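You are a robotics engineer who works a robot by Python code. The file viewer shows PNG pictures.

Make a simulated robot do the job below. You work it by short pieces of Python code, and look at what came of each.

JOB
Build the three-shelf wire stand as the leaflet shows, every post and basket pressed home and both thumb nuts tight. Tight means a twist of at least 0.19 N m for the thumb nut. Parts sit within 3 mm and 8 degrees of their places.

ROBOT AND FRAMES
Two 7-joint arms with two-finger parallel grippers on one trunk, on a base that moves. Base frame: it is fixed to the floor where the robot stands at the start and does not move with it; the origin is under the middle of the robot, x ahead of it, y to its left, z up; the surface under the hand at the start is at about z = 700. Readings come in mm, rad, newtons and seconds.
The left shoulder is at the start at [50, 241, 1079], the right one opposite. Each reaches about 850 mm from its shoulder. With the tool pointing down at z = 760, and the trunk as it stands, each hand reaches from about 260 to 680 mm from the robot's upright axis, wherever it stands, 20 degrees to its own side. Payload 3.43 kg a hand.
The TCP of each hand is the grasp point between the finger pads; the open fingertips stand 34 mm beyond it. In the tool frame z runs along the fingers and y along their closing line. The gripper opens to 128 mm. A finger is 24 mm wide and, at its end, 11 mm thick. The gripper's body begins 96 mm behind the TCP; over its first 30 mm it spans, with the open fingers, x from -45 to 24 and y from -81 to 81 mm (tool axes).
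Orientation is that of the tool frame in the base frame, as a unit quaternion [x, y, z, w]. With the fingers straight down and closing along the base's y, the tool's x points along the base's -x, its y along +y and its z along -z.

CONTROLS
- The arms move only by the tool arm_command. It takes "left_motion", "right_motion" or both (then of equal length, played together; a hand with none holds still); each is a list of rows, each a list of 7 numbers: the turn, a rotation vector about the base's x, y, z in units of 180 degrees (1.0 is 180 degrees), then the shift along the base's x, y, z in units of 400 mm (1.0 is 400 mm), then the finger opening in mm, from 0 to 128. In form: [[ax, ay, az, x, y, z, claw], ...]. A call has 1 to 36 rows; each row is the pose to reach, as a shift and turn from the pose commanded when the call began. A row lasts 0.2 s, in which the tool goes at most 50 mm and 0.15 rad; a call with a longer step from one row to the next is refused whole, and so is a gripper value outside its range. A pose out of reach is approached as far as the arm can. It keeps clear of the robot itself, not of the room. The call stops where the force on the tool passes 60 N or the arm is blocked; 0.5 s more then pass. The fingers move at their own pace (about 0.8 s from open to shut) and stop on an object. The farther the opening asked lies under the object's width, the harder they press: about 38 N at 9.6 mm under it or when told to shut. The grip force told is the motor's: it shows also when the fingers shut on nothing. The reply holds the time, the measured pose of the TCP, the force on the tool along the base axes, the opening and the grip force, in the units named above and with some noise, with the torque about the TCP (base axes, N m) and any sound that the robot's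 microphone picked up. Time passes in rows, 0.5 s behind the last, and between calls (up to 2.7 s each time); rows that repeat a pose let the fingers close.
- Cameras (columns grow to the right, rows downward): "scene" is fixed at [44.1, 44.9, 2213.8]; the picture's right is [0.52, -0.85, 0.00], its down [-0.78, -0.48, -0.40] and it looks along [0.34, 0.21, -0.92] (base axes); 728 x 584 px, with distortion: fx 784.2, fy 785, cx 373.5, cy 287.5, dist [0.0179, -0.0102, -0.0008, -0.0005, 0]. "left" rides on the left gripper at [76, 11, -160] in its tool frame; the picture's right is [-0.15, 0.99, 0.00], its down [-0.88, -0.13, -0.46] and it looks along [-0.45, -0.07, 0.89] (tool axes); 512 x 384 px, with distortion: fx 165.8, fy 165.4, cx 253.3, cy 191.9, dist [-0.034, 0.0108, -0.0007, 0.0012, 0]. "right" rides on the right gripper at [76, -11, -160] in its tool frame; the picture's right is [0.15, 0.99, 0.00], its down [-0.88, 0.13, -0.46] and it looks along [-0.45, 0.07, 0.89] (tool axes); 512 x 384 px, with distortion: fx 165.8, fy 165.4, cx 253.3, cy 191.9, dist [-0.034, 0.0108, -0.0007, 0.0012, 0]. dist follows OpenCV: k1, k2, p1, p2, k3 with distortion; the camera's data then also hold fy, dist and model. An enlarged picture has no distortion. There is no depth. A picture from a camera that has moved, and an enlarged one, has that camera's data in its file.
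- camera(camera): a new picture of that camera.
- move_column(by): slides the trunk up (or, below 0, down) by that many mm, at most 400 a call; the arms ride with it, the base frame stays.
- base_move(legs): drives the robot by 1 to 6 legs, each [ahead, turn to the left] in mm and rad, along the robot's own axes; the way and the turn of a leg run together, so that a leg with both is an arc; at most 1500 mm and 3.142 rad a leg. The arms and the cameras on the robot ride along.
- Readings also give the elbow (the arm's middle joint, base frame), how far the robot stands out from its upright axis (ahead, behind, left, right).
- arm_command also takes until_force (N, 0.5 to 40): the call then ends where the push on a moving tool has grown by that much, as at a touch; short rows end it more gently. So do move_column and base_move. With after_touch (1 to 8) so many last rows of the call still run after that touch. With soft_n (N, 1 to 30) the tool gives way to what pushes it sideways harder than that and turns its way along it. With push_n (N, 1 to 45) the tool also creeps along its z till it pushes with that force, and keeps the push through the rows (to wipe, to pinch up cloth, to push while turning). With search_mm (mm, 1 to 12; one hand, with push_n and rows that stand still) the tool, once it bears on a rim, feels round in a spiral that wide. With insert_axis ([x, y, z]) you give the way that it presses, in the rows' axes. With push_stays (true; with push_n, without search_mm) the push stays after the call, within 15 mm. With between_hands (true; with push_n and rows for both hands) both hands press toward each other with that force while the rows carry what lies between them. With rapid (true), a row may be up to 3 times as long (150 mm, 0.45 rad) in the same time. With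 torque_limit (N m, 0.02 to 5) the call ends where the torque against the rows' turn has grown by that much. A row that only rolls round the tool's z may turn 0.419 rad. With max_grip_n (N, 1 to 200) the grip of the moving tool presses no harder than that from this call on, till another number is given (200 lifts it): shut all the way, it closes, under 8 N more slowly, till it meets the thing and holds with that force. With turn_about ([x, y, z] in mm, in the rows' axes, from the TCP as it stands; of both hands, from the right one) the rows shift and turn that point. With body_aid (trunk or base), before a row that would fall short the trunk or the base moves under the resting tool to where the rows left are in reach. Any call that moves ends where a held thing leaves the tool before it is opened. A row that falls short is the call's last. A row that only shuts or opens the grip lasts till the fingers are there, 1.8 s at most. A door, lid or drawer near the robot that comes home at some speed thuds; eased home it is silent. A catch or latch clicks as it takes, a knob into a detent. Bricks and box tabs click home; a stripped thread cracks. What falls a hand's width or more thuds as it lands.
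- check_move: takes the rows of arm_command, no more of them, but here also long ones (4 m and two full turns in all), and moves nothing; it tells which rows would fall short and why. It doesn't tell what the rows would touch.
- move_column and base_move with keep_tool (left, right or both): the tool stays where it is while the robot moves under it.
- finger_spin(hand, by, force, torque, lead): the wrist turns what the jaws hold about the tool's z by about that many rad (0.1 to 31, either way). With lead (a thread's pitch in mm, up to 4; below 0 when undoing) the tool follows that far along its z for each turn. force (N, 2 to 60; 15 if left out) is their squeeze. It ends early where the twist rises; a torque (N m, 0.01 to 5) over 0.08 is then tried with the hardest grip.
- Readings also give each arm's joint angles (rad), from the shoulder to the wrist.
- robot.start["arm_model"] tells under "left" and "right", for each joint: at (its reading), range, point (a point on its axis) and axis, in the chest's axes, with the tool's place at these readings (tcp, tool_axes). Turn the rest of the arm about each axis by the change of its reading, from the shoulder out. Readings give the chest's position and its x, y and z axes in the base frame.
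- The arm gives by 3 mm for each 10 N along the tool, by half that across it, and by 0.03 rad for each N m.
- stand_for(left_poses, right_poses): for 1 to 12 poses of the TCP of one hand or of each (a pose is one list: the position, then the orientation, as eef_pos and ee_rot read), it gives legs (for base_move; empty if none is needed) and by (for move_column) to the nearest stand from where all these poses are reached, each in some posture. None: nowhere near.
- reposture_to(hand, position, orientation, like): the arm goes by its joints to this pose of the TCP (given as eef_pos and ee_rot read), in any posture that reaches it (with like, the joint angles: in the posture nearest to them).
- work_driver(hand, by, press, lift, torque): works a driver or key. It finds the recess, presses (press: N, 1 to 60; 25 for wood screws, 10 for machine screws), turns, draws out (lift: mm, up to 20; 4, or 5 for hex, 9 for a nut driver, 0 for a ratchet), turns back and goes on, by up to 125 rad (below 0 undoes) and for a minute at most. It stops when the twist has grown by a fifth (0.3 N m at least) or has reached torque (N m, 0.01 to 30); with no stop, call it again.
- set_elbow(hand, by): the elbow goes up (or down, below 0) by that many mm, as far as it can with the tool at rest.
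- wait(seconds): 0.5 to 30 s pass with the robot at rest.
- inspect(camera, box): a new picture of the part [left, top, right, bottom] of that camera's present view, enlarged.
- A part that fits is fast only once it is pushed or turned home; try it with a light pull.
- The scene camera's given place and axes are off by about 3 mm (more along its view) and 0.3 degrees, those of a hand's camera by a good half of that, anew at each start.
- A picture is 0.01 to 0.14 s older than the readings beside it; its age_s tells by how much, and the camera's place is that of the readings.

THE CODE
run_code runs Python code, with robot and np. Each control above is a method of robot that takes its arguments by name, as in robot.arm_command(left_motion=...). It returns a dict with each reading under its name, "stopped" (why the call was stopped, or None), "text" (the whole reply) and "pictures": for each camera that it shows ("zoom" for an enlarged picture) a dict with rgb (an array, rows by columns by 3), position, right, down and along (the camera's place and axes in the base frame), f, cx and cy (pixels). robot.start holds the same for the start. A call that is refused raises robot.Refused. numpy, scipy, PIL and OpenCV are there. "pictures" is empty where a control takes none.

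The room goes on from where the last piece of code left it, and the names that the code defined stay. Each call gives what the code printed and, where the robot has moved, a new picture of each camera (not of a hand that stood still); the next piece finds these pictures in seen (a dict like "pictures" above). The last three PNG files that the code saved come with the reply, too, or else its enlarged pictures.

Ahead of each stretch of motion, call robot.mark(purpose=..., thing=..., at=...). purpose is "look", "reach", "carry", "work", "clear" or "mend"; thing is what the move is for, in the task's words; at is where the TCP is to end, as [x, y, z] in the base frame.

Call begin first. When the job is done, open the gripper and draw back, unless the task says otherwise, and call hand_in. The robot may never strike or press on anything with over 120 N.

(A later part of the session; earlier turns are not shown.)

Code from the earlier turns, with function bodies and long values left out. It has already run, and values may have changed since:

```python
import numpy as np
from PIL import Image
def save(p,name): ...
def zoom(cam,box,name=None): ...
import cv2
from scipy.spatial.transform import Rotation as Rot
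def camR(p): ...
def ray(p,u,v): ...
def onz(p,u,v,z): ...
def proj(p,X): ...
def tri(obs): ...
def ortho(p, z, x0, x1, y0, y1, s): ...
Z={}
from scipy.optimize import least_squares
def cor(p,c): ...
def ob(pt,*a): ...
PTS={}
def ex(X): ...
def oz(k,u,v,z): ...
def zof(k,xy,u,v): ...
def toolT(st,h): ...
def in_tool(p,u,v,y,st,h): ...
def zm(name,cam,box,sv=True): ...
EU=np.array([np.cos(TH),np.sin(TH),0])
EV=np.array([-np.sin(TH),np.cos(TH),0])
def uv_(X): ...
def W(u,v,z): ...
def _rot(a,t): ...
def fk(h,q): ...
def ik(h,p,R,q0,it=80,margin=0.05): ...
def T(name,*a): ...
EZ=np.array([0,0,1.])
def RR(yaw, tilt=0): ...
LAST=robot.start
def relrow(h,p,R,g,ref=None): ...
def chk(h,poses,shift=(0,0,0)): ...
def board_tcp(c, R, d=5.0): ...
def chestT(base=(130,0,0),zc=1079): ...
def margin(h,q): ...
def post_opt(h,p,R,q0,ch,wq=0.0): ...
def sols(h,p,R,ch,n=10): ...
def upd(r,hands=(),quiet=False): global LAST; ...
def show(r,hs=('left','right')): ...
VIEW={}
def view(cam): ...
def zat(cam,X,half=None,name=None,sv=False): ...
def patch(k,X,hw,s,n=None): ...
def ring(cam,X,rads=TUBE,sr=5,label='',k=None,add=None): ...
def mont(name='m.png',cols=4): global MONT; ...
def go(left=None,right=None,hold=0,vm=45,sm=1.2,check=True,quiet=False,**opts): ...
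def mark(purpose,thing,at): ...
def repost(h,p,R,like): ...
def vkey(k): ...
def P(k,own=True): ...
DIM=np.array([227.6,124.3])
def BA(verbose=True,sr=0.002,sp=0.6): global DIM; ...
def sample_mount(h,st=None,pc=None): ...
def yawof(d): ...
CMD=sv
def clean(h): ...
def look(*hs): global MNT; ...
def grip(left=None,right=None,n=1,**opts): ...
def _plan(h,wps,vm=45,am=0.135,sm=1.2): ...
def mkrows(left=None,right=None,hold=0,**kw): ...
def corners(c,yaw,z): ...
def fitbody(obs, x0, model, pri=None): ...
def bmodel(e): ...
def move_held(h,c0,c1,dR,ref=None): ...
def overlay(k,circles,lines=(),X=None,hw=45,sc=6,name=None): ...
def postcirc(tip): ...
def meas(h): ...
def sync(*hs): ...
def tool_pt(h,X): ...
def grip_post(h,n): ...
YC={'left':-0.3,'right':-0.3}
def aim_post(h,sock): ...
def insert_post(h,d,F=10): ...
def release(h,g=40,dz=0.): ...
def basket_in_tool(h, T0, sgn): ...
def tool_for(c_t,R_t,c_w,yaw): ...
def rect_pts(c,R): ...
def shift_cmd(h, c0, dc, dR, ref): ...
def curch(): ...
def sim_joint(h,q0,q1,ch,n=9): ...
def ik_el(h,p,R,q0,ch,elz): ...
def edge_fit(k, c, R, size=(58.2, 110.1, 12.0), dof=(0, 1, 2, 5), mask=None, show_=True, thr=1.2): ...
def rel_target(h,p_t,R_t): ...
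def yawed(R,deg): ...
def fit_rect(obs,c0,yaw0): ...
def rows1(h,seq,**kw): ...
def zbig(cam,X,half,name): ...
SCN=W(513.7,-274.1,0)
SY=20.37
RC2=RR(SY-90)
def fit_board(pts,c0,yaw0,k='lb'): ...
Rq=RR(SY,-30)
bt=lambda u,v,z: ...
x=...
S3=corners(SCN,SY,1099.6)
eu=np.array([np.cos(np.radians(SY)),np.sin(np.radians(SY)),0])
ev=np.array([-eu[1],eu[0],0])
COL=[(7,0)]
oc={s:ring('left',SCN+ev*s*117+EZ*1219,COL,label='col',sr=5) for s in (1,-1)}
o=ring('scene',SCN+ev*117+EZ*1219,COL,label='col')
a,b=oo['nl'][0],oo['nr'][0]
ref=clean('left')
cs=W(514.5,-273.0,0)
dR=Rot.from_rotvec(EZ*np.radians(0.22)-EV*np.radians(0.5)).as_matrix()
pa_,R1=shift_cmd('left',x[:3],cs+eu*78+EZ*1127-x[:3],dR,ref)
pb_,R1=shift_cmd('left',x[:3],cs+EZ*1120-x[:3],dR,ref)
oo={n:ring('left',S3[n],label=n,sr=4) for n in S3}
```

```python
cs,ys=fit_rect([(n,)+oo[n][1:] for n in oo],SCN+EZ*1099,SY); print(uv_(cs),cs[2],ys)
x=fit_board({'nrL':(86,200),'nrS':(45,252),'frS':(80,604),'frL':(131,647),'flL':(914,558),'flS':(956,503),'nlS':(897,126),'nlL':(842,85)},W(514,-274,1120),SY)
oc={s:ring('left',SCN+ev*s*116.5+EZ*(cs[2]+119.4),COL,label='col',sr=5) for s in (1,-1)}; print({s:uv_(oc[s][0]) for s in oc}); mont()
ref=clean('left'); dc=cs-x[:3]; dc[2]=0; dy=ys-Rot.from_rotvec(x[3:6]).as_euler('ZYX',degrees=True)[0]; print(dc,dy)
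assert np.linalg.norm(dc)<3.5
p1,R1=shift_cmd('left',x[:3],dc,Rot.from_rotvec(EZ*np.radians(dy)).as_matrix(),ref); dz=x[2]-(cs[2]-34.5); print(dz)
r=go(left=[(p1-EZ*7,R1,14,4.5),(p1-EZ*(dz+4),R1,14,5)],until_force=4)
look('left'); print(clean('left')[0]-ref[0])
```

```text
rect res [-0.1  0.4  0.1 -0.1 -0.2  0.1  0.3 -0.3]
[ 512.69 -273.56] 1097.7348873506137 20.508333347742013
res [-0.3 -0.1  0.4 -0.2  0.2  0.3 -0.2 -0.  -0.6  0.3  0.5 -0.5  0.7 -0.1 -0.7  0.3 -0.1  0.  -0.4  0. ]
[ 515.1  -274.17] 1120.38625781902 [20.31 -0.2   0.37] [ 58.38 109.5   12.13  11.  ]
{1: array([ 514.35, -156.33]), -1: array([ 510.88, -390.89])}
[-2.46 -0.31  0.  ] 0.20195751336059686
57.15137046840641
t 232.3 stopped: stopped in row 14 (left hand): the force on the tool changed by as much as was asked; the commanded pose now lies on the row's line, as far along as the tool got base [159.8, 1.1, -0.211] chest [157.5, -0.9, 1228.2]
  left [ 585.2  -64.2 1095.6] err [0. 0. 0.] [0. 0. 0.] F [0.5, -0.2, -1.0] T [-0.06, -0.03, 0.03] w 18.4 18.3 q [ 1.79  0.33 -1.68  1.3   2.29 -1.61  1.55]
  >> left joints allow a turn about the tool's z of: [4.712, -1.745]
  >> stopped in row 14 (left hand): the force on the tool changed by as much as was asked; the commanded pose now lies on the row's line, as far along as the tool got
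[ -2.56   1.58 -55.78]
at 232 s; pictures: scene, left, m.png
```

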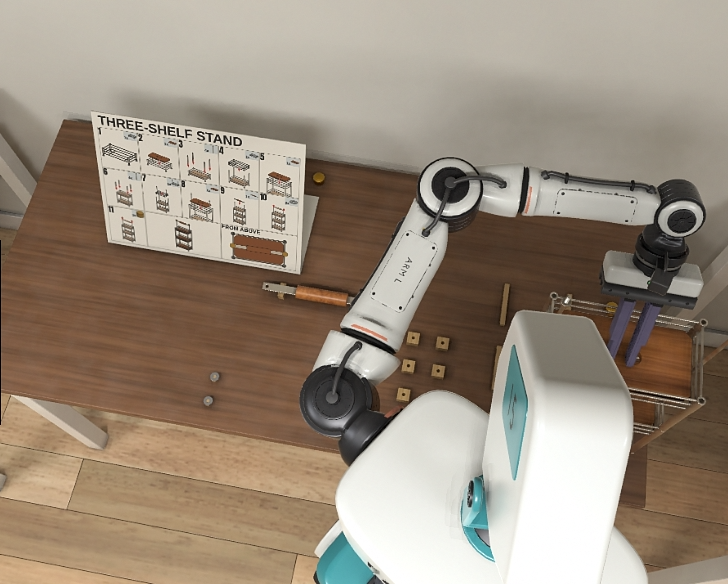

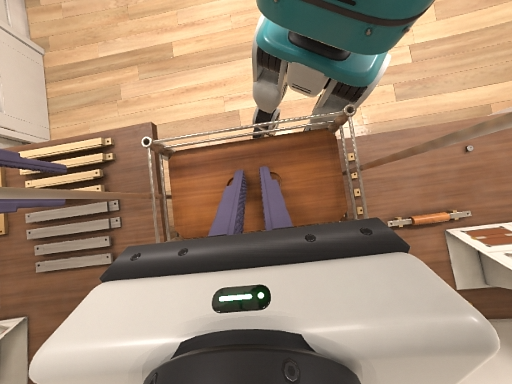

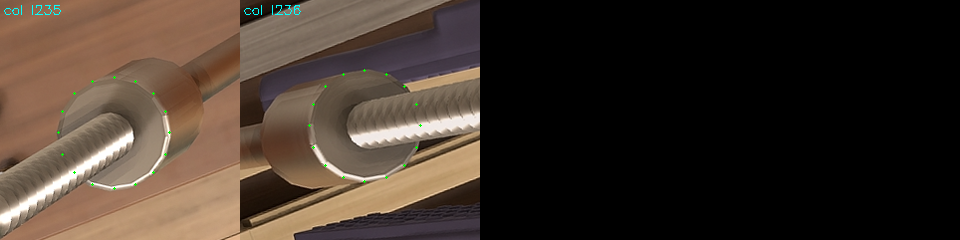

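```python
look('scene'); zm('sh','scene',[255,255,365,343])
print(PTS['Hh'],uv_(PTS['Hh']))
zH=PTS['Hh'][2]; HOLE7=[(3.6,0)]
o=ring('scene',PTS['Hh']+EV*234.5,HOLE7,label='HL',sr=5); print(o[0],uv_(o[0]),np.linalg.norm(o[0]-PTS['Hh'])); mont(); HL=o[0]
cH=(HL+PTS['Hh'])/2; yH=yawof(PTS['Hh']-HL); print(cH,yH)
gH=np.r_[cH[:2],737.]; RH=RR(yH); eH=SCN+EZ*1241
print(chk('left',[(W(640,-270,1170),Rq),(W(720,-30,1100),RR(-20,-15)),(gH+EZ*150,RH),(gH,RH),(gH+EZ*100,RH),(W(680,30,1200),RC2),(W(620,-120,1290),RC2),(eH+EZ*45,RC2),(eH,RC2)]))
```

```text
[577.84 363.85 717.5 ] [670.53 129.09]
[493.78 581.2  717.5 ] [671.17 362.13] 233.0440671537614
[535.81 472.52 717.5 ] -68.85722524398608
every row is in reach
at 232 s; pictures: scene, sh.png, m.png
```

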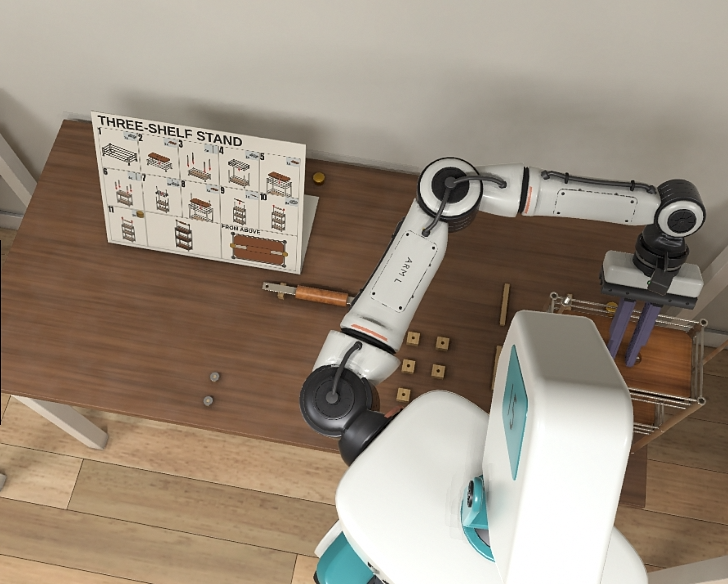

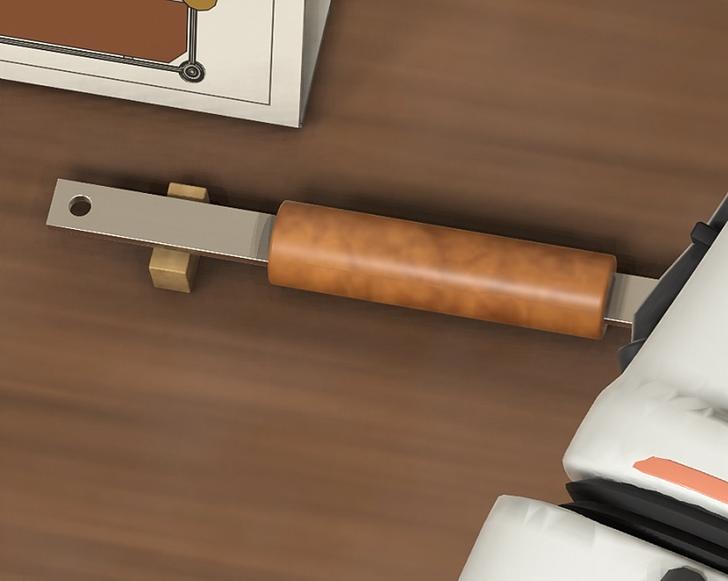

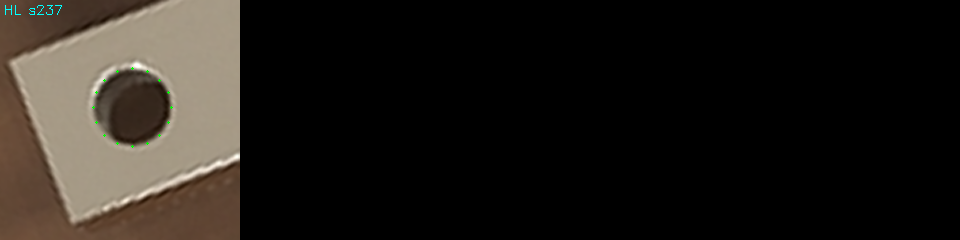

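```python
mark('clear','third board',W(650,-265,1175))
release('left',32)
pl,Rl=CMD['left'][0].copy(),CMD['left'][1].copy()
mark('reach','handle',gH)
r=go(left=[(pl+EZ*25+EU*3,Rl,32,16),(pl+EZ*75+EU*55,Rl,32,35),(W(670,-230,1175),RR(10,-24),46),(W(720,-30,1100),RR(-25,-12),46),(gH+EZ*190-EV*20,RH,46),(gH+EZ*50,RH,46,35)])
look('left','scene')
oo=[ring('left',X,HOLE7,label='H',sr=5) for X in (HL,PTS['Hh'])]; print([o and o[0]-X for o,X in zip(oo,(HL,PTS['Hh']))]); mont()
```

```text
t 238.4 stopped: None base [159.8, 1.1, -0.211] chest [157.6, -1.1, 1232.1]
  left [535.4 472.7 787.6] err [-0.41  0.18  0.6 ] [-3.  2. -2.] F [1.1, 0.2, -0.9] T [-0.01, -0.02, -0.02] w 45.6 0.1 q [ 1.61  1.65 -2.31  1.73  1.44 -0.88 -0.87]
  >> left joints allow a turn about the tool's z of: [2.094, -3.84]
[array([ 0.38, -0.62,  0.  ]), array([ 0.62, -0.25,  0.  ])]
at 238 s; pictures: scene, left, m.png
```

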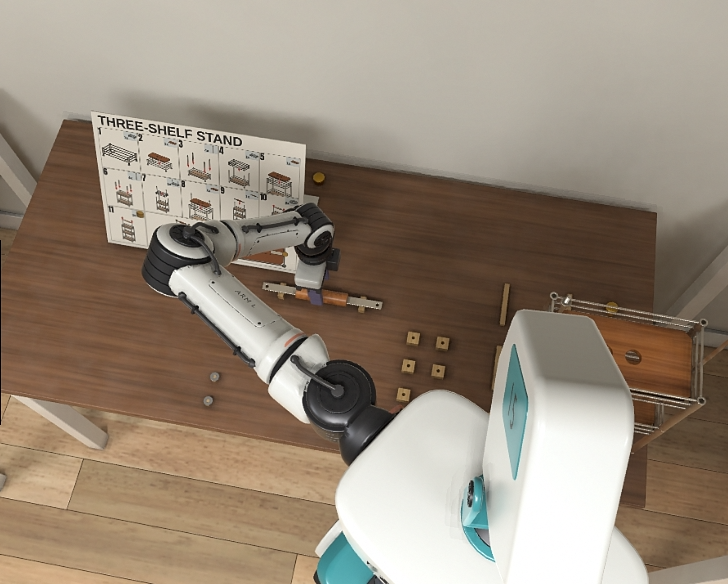

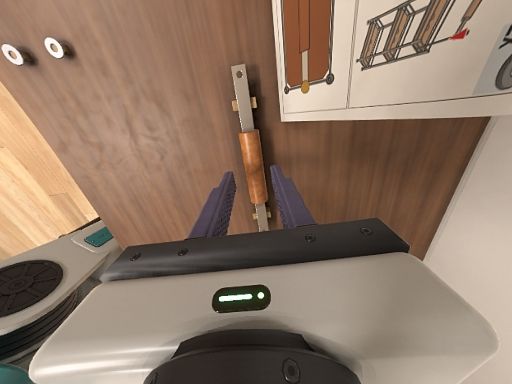

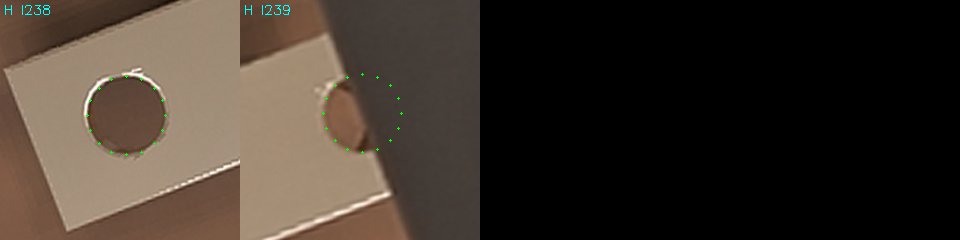

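```python
off=(oo[0][0]-HL+oo[1][0]-PTS['Hh'])/2
pg,Rg=rel_target('left',gH+off+RH@np.array([0,-YC['left'],0]),RH)
r=go(left=[(pg+EZ*38,Rg,46,12),(pg+EZ*9,Rg,46,18)])
r=go(left=[(pg,Rg,46,4)],until_force=5)
r=grip(left=0)
look('left'); o=ring('left',HL+off,HOLE7,label='H'); TH0=tool_pt('left',o[0]); print(TH0); RHt=clean('left')[1].T@Rot.from_euler('z',yH+90,degrees=True).as_matrix(); print(RHt)
sync('left'); p0=CMD['left'][0].copy(); RC2=RR(SY+0.1-90)
ZCOL=1218.3; zt=ZCOL+3+TH0[2]; eH=SCN+EZ*zt
mark('carry','handle',eH)
r=go(left=[(p0+EZ*40,RH,0,22),(W(660,150,950),RC2,0),(W(630,20,1230),RC2,0),(W(580,-80,1300),RC2,0),(eH+EZ*45+EV*30,RC2,0,35),(eH+EZ*30,RC2,0,15)]); print(r['left_elbow'])
look('left','scene'); MONT=[]
zm('a','left',[190,20,330,125]); zm('b','left',[170,100,350,235]); zm('c','scene',[550,265,728,400]);
```

```text
t 239.9 stopped: None base [159.9, 1.1, -0.211] chest [157.3, -0.9, 1228.1]
  left [538.8 472.8 748.2] err [ 0.71 -0.    2.49] [-4.  4. -5.] F [-0.1, 0.0, 0.0] T [0.01, 0.06, -0.01] w 45.6 0.0 q [ 1.49  1.52 -2.35  1.63  1.5  -0.71 -0.85]
  >> left joints allow a turn about the tool's z of: [2.094, -3.84]
t 240.9 stopped: None base [159.9, 1.1, -0.211] chest [157.4, -1.0, 1228.4]
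  left [538.2 471.8 737.1] err [ 0.11 -1.    0.39] [-5.  5. -5.] F [0.4, -1.0, -0.9] T [0.01, 0.0, 0.0] w 45.6 0.0 q [ 1.46  1.49 -2.37  1.6   1.52 -0.67 -0.85]
  >> left joints allow a turn about the tool's z of: [2.094, -3.84]
t 241.7 stopped: None base [159.9, 1.1, -0.211] chest [157.3, -1.0, 1228.4]
  left [538.5 471.3 737.2] err [ 0.41 -1.5   0.49] [-5.  5. -5.] F [-0.7, 0.1, 1.0] T [-0.13, -0.06, -0.08] w 26.0 38.0 q [ 1.46  1.49 -2.37  1.6   1.52 -0.67 -0.85]
  >> left joints allow a turn about the tool's z of: [2.094, -3.84]
[117.42   0.04  18.78]
[[ 0.  1. -0.]
 [ 1. -0. -0.]
 [-0. -0. -1.]]
t 247.0 stopped: None base [159.8, 1.1, -0.211] chest [157.5, -0.6, 1228.0]
  left [ 577.3  -67.9 1268.8] err [-0.88  0.87 -1.28] [ 3. -2.  3.] F [-0.2, 0.5, -1.1] T [0.0, -0.02, -0.01] w 26.0 37.9 q [ 2.33  0.16 -1.76  1.26  2.3  -1.76  0.09]
  >> left joints allow a turn about the tool's z of: [3.142, -3.142]
[481.2, 204.6, 1439.2]
at 247 s; pictures: scene, left, a.png, b.png, c.png
```

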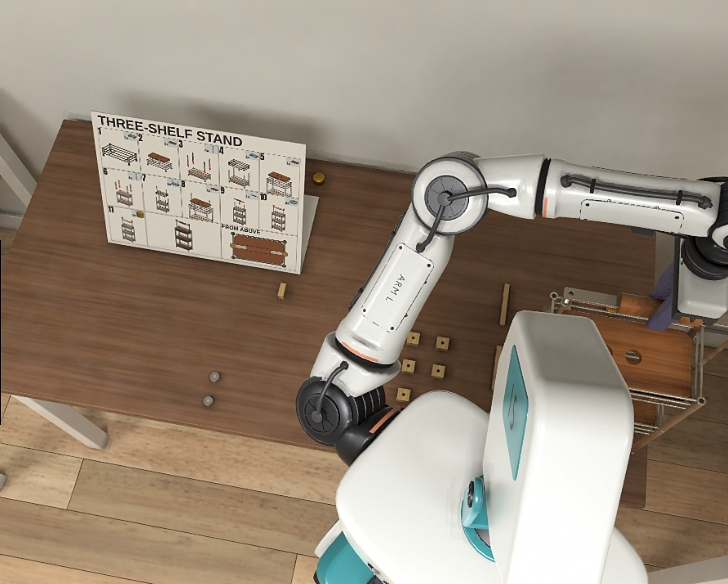

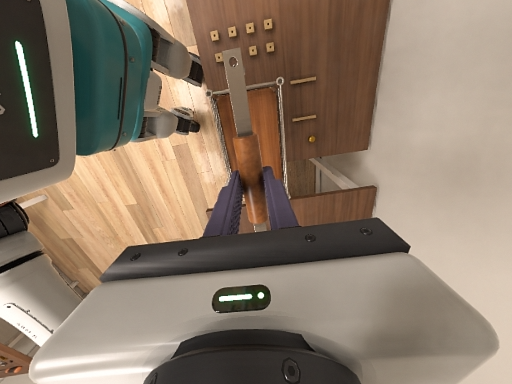

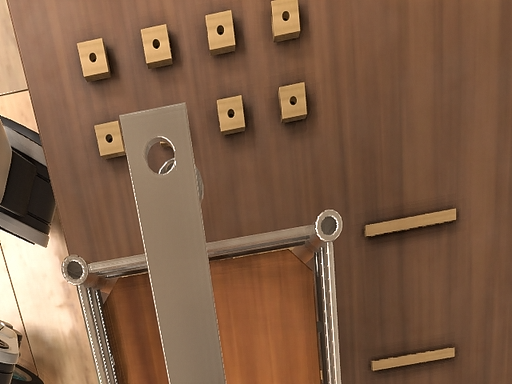

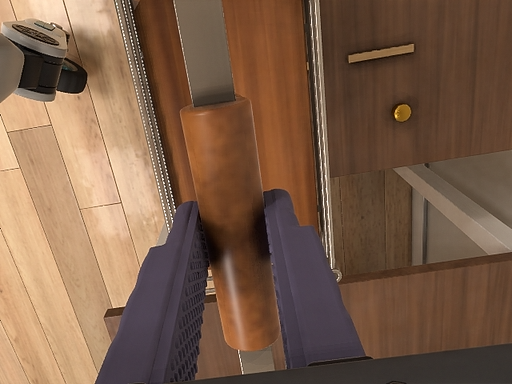

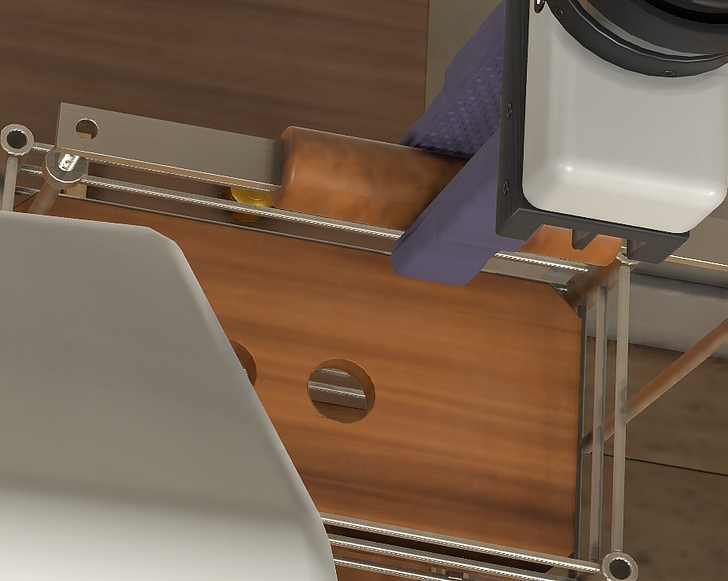

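```python
p,R=clean('left')
S3=corners(SCN,SY,1098.5); oo={n:ring('left',S3[n],label=n,sr=5) for n in S3}; print({n:uv_(oo[n][0]-S3[n]) for n in oo})
oh=ring('left',p+R@TH0,HOLE7,label='H',sr=3); print(tool_pt('left',oh[0]),uv_(oh[0]),oh[0][2])
os_=ring('scene',p+R@TH0,HOLE7,label='H',sr=4); print(uv_(os_[0]))
oc=ring('scene',SCN+ev*116.5+EZ*ZCOL,COL,label='col',sr=4); print(uv_(oc[0]))
mont(cols=7)
def strip(k,c,z,yaw,L=(-135,135),Wd=80,s=4):
    e1=np.array([np.cos(np.radians(yaw)),np.sin(np.radians(yaw)),0]); e2=np.array([-e1[1],e1[0],0])
    a=np.arange(Wd,-Wd,-1/s); b=np.arange(L[1],L[0],-1/s); Pw=np.r_[c[:2],z]+a[:,None,None]*e1+b[None,:,None]*e2
    uv=proj(P(k,False),Pw.reshape(-1,3)).reshape(len(a),len(b),2).astype(np.float32)
    return cv2.remap(Z[k]['rgb'].astype(np.uint8),uv[...,0],uv[...,1],cv2.INTER_CUBIC)
zm('h1','left',[200,40,300,140],False); zm('h2','left',[215,180,300,244],False)
zb=oh[0][2]
i1=strip('h1',SCN,zb,SY,(40,135),14,8); i2=strip('h2',SCN,zb,SY,(-85,-40),14,8)
im=np.hstack([i1,i2]); 
for yy in (-7,0,7): cv2.line(im,(0,int((14-yy)*8)),(im.shape[1],int((14-yy)*8)),(0,255,0),1)
Image.fromarray(im).save('s.png')
```

```text
{'nl': array([0.88, 0.19]), 'nr': array([3.8 , 3.89]), 'fr': array([1.01, 1.22]), 'fl': array([0.58, 0.45])}
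[117.26   0.11  18.78] [ 513.89 -156.85] 1251.0921944630218
[ 514.6  -158.47]
[ 516.55 -158.93]
at 247 s; pictures: m.png, s.png
```

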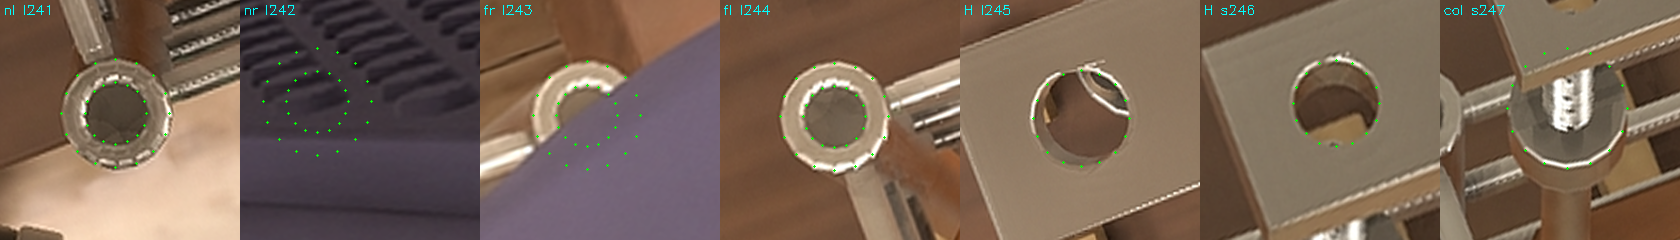

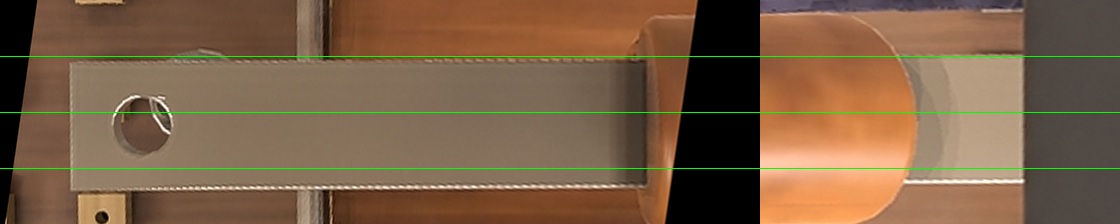

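```python
c0=oh[0]-ev*116.5
p1,R1=shift_cmd('left',c0,2.0*eu-0.35*ev,Rot.from_rotvec(EZ*-0.0028).as_matrix(),(p,R))
mark('work','handle',p1-EZ*30)
r=go(left=[(p1-EZ*5,R1,0,3),(p1-EZ*34,R1,0,4)],until_force=4)
look('left','scene'); print(clean('left')[0]-p)
zm('a','left',[200,35,280,95]); zm('c','scene',[550,275,728,400]);
```

```text
t 249.8 stopped: stopped in row 11 (left hand): the force on the tool changed by as much as was asked; the commanded pose now lies on the row's line, as far along as the tool got base [159.9, 1.1, -0.211] chest [156.8, 0.0, 1227.6]
  left [ 579.7  -67.7 1241.4] err [0. 0. 0.] [0. 0. 0.] F [-0.6, 0.8, 0.7] T [-0.09, -0.05, 0.01] w 26.0 37.7 q [ 2.31  0.19 -1.79  1.34  2.28 -1.68  0.11]
  >> left joints allow a turn about the tool's z of: [3.142, -3.142]
  >> stopped in row 11 (left hand): the force on the tool changed by as much as was asked; the commanded pose now lies on the row's line, as far along as the tool got
[  2.74   1.17 -27.54]
at 250 s; pictures: scene, left, a.png, c.png
```

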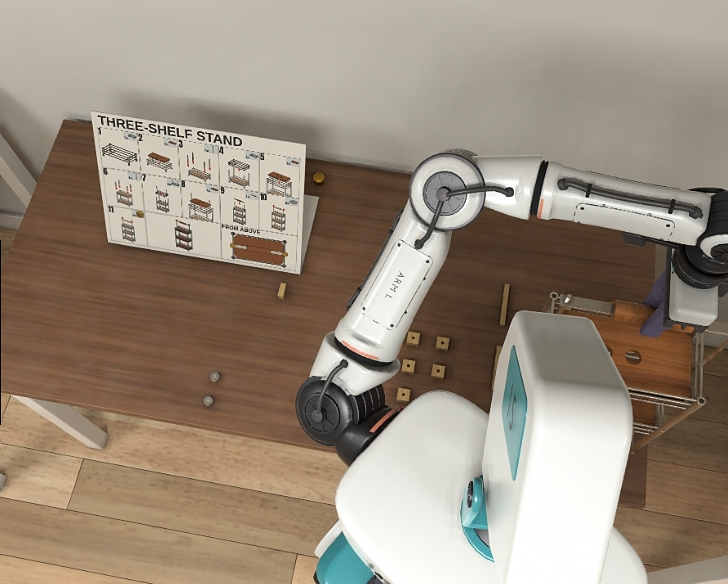

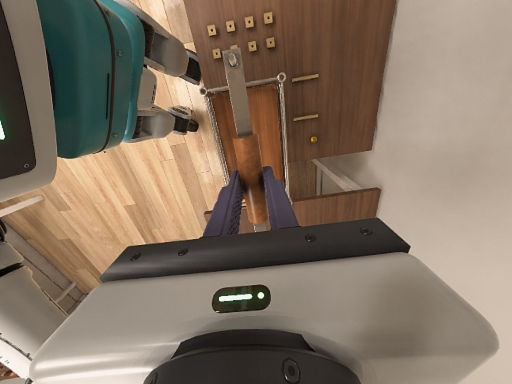

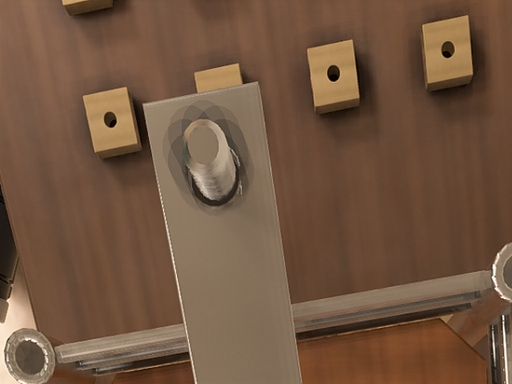

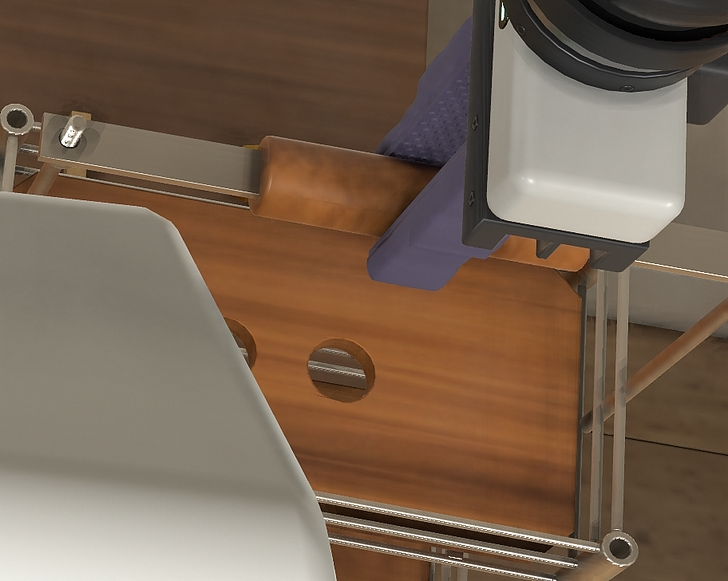

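```python
WASH=[(3.6,0),(8.7,0)]
for n in ('W1','W2'):
    o=ring('scene',PTS[n],WASH,label=n); print(n,PTS[n],o[0])
N1=W(954,310,712); N2=W(755.7,-349,712)
mont()
zbig('scene',N1,20,'a'); zbig('left',N2,20,'b')
SL=SCN+ev*116.5; SR=SCN-ev*116.5
for n in ('W2','W1'):
    g=np.r_[PTS[n][:2],737.]
    print(chk('left',[(eH+EZ*60,RC2),(W(600,-60,1310),RC2),(W(620,200,1100),RC2),(g+EZ*150,RC2),(g,RC2),(g+EZ*100,RC2),(W(600,200,1000),RC2),(W(580,-20,1290),RC2),(SL+EZ*1285,RC2),(SL+EZ*1255,RC2)]))
```

```text
W1 [234.13 543.61 706.27] [233.88 543.98 706.27]
W2 [280.81 561.54 706.27] [280.69 562.29 706.27]
left hand would fall short: row 3, 4, 5, 6, 7, 8 (row 3: joint 1, 6 at its end (1 is at the shoulder); short by 109.0 mm and 0.0 rad; another posture of the arm reaches the last pose; with body_aid the robot looks for a place from which the rows are in reach)
left hand would fall short: row 3, 4, 5, 6, 7, 8 (row 3: joint 1, 6 at its end (1 is at the shoulder); short by 109.0 mm and 0.0 rad; another posture of the arm reaches the last pose; with body_aid the robot looks for a place from which the rows are in reach)
at 250 s; pictures: scene, m.png, a.png, b.png
```

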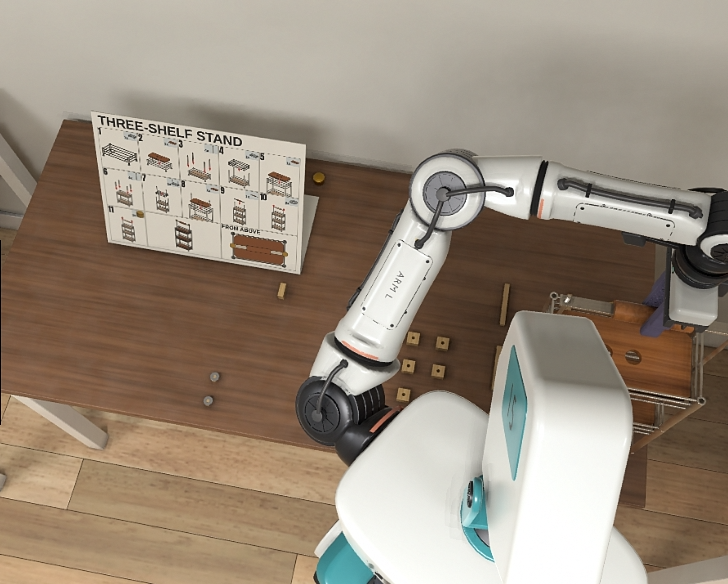

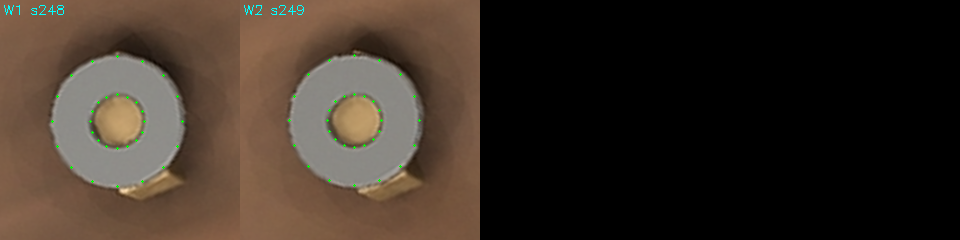

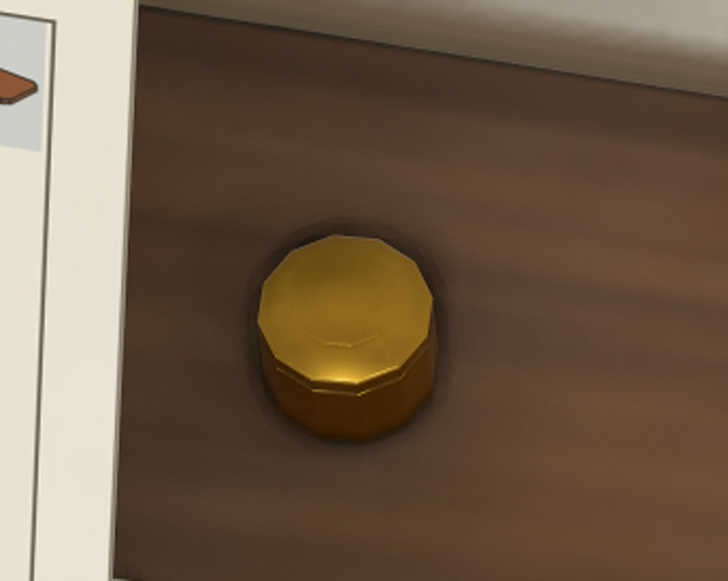

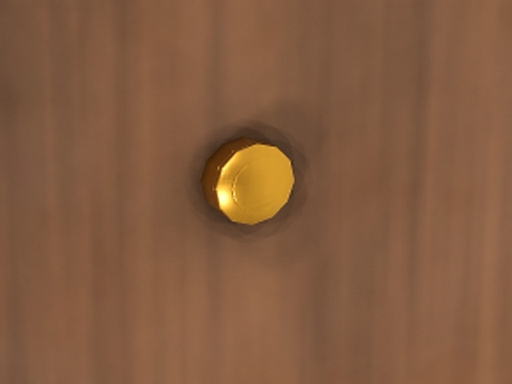

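```python
def chk_rot(h,poses,deg):
    b=np.array([*LAST['chest position'][:2],0]); Rz=Rot.from_euler('z',-deg,degrees=True).as_matrix()
    return chk(h,[(b+Rz@(np.array(p)-b),Rz@R) for p,R in poses])
for n in ('W2','W1'):
    g=np.r_[PTS[n][:2],737.]
    a=[(eH+EZ*60,RC2),(W(650,-130,1300),RC2),(W(710,20,1100),RC2),(W(660,200,880),RC2),(g+EZ*70,RC2),(g,RC2)]
    b_=[(g+EZ*60,RC2),(W(660,200,880),RC2),(W(700,20,1130),RC2),(W(620,-70,1295),RC2),(SL+EZ*1285,RC2),(SL+EZ*1255,RC2)]
    print(n,chk('left',a)); print(n,chk('left',a+b_))
    for deg in (20,30): print(n,deg,chk_rot('left',a[2:]+b_,deg))
```

```text
W2 every row is in reach
W2 every row is in reach
W2 20 every row is in reach
W2 30 every row is in reach
W1 every row is in reach
W1 every row is in reach
W1 20 every row is in reach
W1 30 every row is in reach
at 250 s; pictures: scene
```

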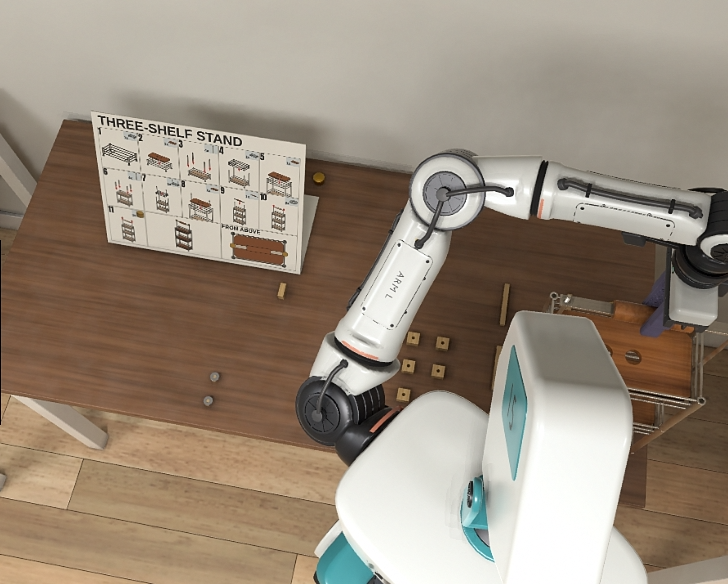

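```python
mark('clear','handle',eH+EZ*60)
release('left',46)
pl=CMD['left'][0].copy(); g=np.r_[280.7,562.0,737.]
mark('reach','washer',g)
r=go(left=[(pl+EZ*50,RC2,46,25),(W(640,-150,1300),RC2,32),(W(710,20,1100),RC2,32),(W(660,200,880),RC2,32),(g+EZ*70+EU*15-EV*15,RC2,32),(g+EZ*25,RC2,32,25)]); print(r['left_elbow'])
look('left','scene')
ow={n:ring('left',PTS[n],WASH,label=n) for n in ('W2','W1')}; print({n:ow[n][0]-PTS[n] for n in ow}); mont()
zm('a','left',[205,130,300,200]); zm('c','scene',[540,275,728,425]);
```

```text
t 256.6 stopped: None base [159.8, 1.1, -0.211] chest [156.1, -0.9, 1232.9]
  left [279.4 561.3 761.8] err [-1.3 -0.7 -0.2] [ 8.  2. -6.] F [-0.1, 0.1, -0.5] T [-0.01, 0.01, 0.02] w 32.1 0.0 q [ 1.43  2.28 -2.43  1.8   1.38 -0.61 -1.43]
  >> left joints allow a turn about the tool's z of: [1.571, -4.538]
[119.4, 503.9, 1245.0]
{'W2': array([ 1.62, -0.75,  0.  ]), 'W1': array([ 1.12, -1.38,  0.  ])}
at 257 s; pictures: scene, left, m.png, a.png, c.png
```

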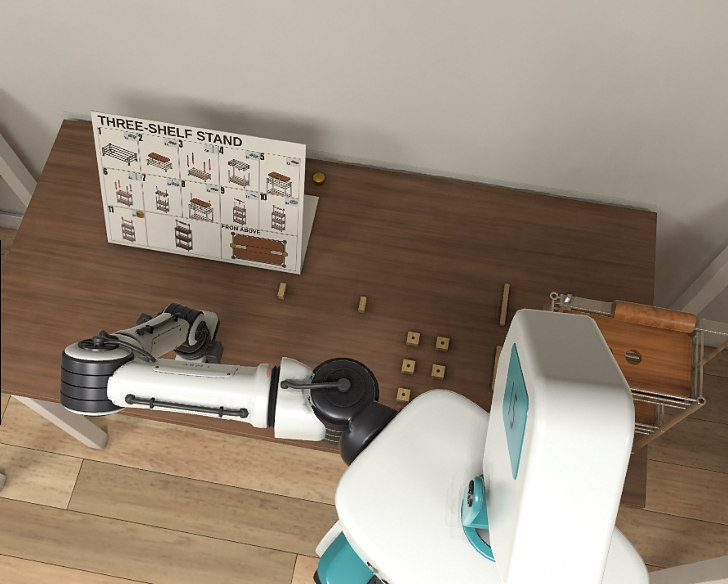

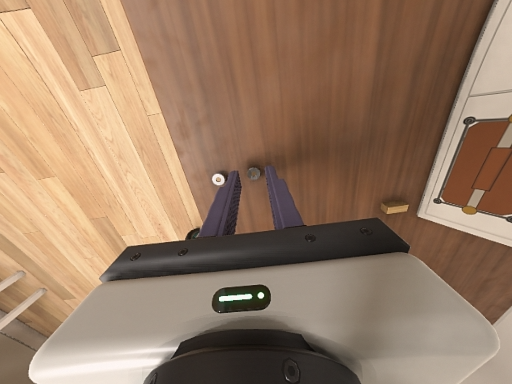

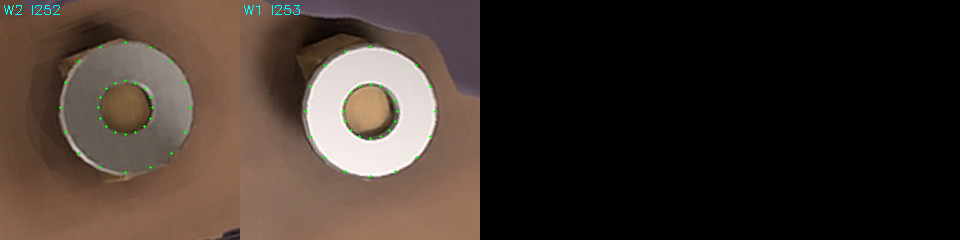

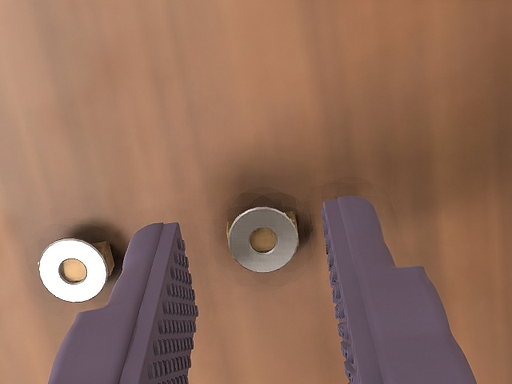

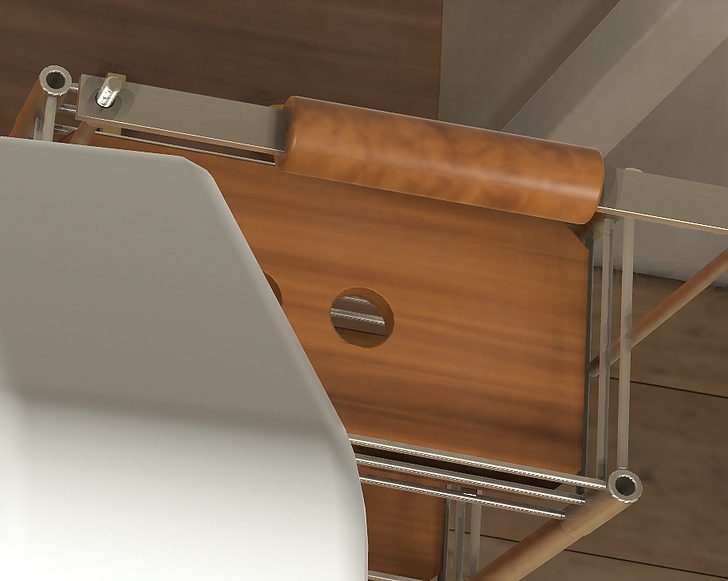

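```python
def pick_small(h,X,Rw,ztcp,op,cl,rads,label):
    pg,Rg=rel_target(h,np.r_[X[:2],ztcp]+Rw@np.array([0,-YC[h],0]),Rw)
    r=go(**{h:[(pg+EZ*13,Rg,op,6),(pg,Rg,op,4)]},until_force=4)
    look(h); o=ring(h,X,rads,label=label,sr=4); t=tool_pt(h,o[0]); print('in tool',t)
    assert abs(t[1]-YC[h])<2.5
    d=clean(h)[1]@np.array([0,t[1]-YC[h],0])
    r=robot.arm_command(**{h+'_motion':[[0,0,0,*[float(x) for x in d/400],float(cl)]]*4}); CMD[h][0]=CMD[h][0]+d; CMD[h][2]=cl; upd(r,quiet=True); show(r,[h])
    return t
YC['left']=0.0
tw=pick_small('left',ow['W2'][0],RC2,735.,32,12,WASH,'W2')
p0=CMD['left'][0].copy(); mark('carry','washer',SL+EZ*1255)
r=go(left=[(p0+EZ*22,CMD['left'][1],12,7)])
look('left'); p,R=clean('left'); o=ring('left',p+R@tw,WASH,label='held',sr=3); print(tool_pt('left',o[0])); mont(); zm('a','left',[215,150,295,210]);
```

```text
t 259.1 stopped: None base [159.9, 1.1, -0.211] chest [156.1, -0.8, 1232.9]
  left [281.4 561.8 734.5] err [-0.99  1.04 -0.44] [ 5. -0. -4.] F [0.2, 0.2, 0.7] T [0.01, 0.02, 0.01] w 32.1 0.1 q [ 1.51  2.23 -2.54  1.73  1.39 -0.56 -1.42]
  >> left joints allow a turn about the tool's z of: [1.571, -4.538]
in tool [ 0.01 -0.52 27.72]
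t 260.4 stopped: None base [159.9, 1.1, -0.211] chest [156.2, -0.8, 1232.9]
  left [281.5 560.1 734.2] err [-0.4  -0.48 -0.74] [ 6. -3. -4.] F [1.1, 0.2, 0.2] T [0.04, -0.01, 0.01] w 17.8 22.8 q [ 1.51  2.23 -2.54  1.73  1.38 -0.56 -1.41]
  >> left joints allow a turn about the tool's z of: [1.571, -4.538]
t 261.7 stopped: None base [159.8, 1.1, -0.211] chest [157.9, 1.3, 1231.5]
  left [280.7 559.5 756.4] err [-1.2  -1.08 -0.54] [ 6.  1. -4.] F [0.7, 0.6, 0.0] T [-0.01, -0.01, -0.05] w 17.2 19.7 q [ 1.44  2.27 -2.45  1.79  1.4  -0.6  -1.42]
  >> left joints allow a turn about the tool's z of: [1.571, -4.538]
[ 2.82  0.54 27.72]
at 262 s; pictures: scene, left, m.png, a.png
```

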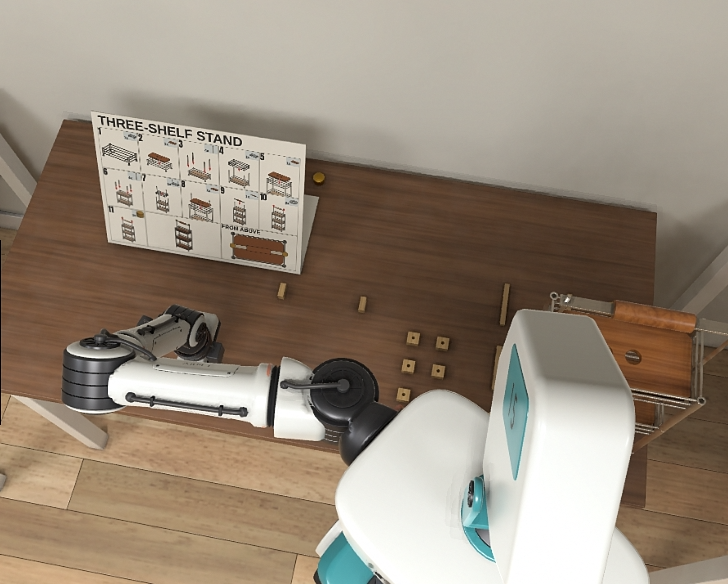

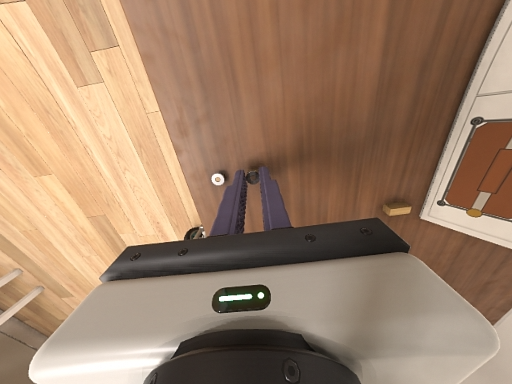

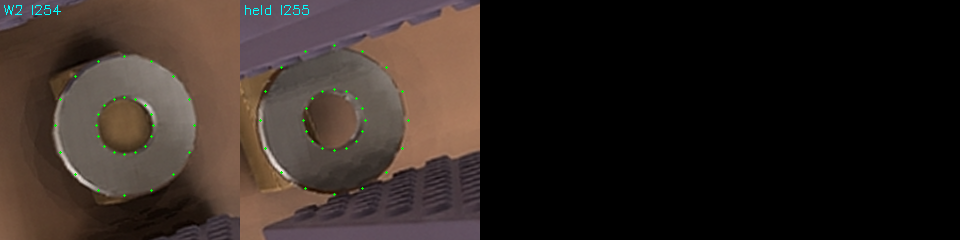

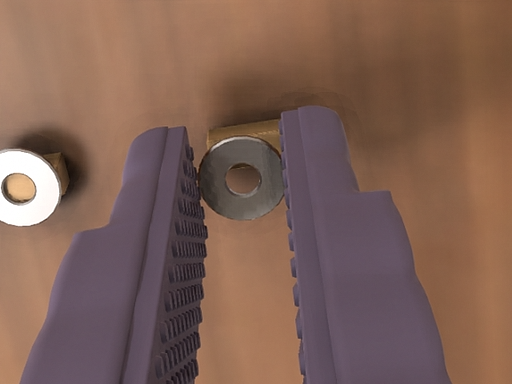

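```python
def fit_disc(h,t0,rads,k=None,tilt=True,sd=0.35):
    p,R=clean(h); k=k or zat(h,p+R@t0); pc=P(k,False)
    f=cv2.GaussianBlur(np.sqrt(pc['rgb'].astype(np.float32)),(0,0),0.8)
    gx=cv2.Sobel(f,cv2.CV_32F,1,0); gy=cv2.Sobel(f,cv2.CV_32F,0,1); th=np.linspace(0,2*np.pi,72,endpoint=False)
    def pts(x,r): return proj(pc,p+(x[:3]+(r*np.c_[np.cos(th),np.sin(th),0*th])@Rot.from_rotvec([x[3],x[4],0]).as_matrix().T)@R.T)
    x=np.r_[t0,0,0]
    for it,sr in enumerate((5,3,2)):
        E=[]
        for r in rads:
            a=pts(x,r); n=pts(x,r+0.2)-a; n/=np.linalg.norm(n,axis=1)[:,None]; s=np.arange(-sr,sr+.01,.25)
            q=(a[:,None]+s[None,:,None]*n[:,None]).astype(np.float32)
            d=cv2.remap(gx,q[...,0],q[...,1],cv2.INTER_LINEAR)*n[:,0,None,None]+cv2.remap(gy,q[...,0],q[...,1],cv2.INTER_LINEAR)*n[:,1,None,None]
            m=np.linalg.norm(d,axis=2); j=m.argmax(1); E.append((r,q[np.arange(72),j],n,np.minimum(1,m.max(1)/np.median(m.max(1)))))
        s_=least_squares(lambda x:np.r_[np.concatenate([((pts(x,r)-e)*n).sum(1)*w for r,e,n,w in E]),x[3]/0.02,x[4]/(sd if tilt else 0.001)],x,loss='cauchy',f_scale=0.5,x_scale=[1,1,3,.1,.1]); x=s_.x
    u,v=pts(x,0.01).mean(0); hw=55; sc=5
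    im=cv2.warpAffine(pc['rgb'].astype(np.uint8),np.array([[sc,0,-(u-hw)*sc],[0,sc,-(v-hw)*sc]]),(2*hw*sc,2*hw*sc),flags=cv2.INTER_CUBIC)
    for r in rads:
        for a,b in pts(x,r)[::2]: cv2.circle(im,(int(round((a-u+hw)*sc)),int(round((b-v+hw)*sc))),1,(0,255,0),-1)
    return x,im
x1,i1=fit_disc('left',np.array([2.8,0.5,27.7]),[3.6,8.7]); print(x1)
# same fit on the picture taken before the grip
k0=[k for k in Z if k=='l254'][0]; sv=VIEW['left']; VIEW['left']=Z[k0]
x0,i0=fit_disc('left',tw,[3.6,8.7],k=k0); VIEW['left']=sv; print(x0)
Image.fromarray(np.hstack([i0,i1])).save('m.png')
```

```text
[ 2.38  0.52 29.    0.03  0.09]
[ 2.52 -0.11 21.89  0.    0.03]
at 262 s; pictures: m.png
```

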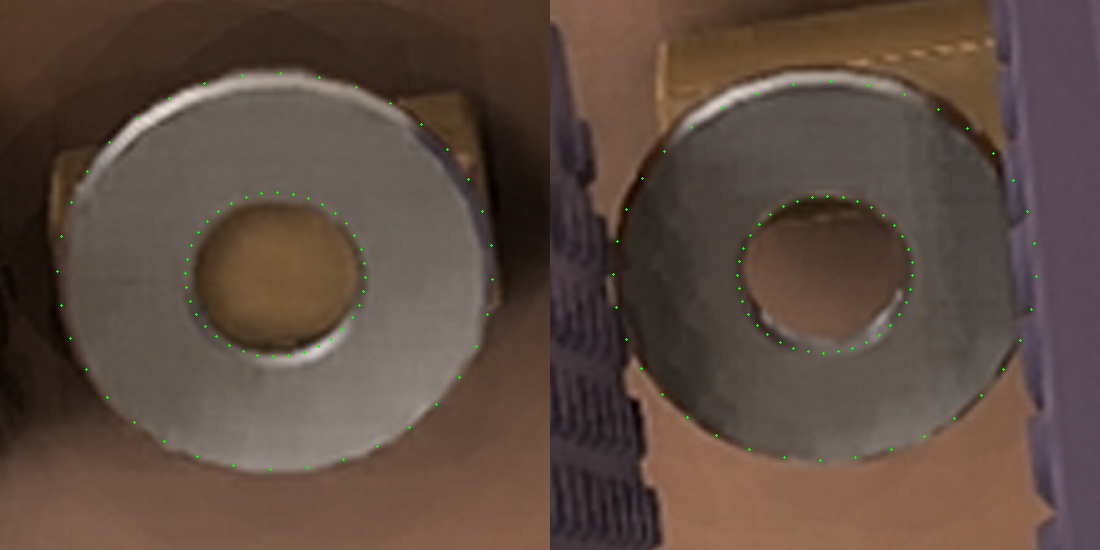

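```python
TW=np.array([0.05,0.3,35.0]); ZBAR=1223.0; ZTIP=1237.5
sync('left'); p0=CMD['left'][0].copy(); hv=SL+EZ*(ZTIP+9+35)
r=go(left=[(p0+EZ*45+EU*10-EV*10,RC2,12,35),(W(660,200,880),RC2,12),(W(700,20,1130),RC2,12),(W(620,-70,1295),RC2,12),(hv+EZ*14+EU*10,RC2,12,35),(hv,RC2,12,12)]); print(r['left_elbow'])
look('left','scene')
x1,i1=fit_disc('left',TW,[3.65,8.95]); print(x1); Image.fromarray(i1).save('m.png')
zm('a','left',[205,120,300,215]); zm('c','scene',[540,262,620,326]);
```

```text
t 267.2 stopped: None base [159.8, 1.1, -0.211] chest [157.8, 0.8, 1231.3]
  left [ 538.7   40.7 1280.8] err [ 1.07  0.26 -0.7 ] [ 1. -3.  3.] F [0.0, -0.4, 0.8] T [0.02, 0.0, 0.01] w 17.2 19.0 q [ 2.47  0.52 -1.78  1.66  2.36 -1.76  0.13]
  >> left joints allow a turn about the tool's z of: [3.316, -3.316]
[455.5, 322.0, 1446.5]
[-1.24 -0.33 37.88 -0.01  0.08]
at 267 s; pictures: scene, left, m.png, a.png, c.png
```

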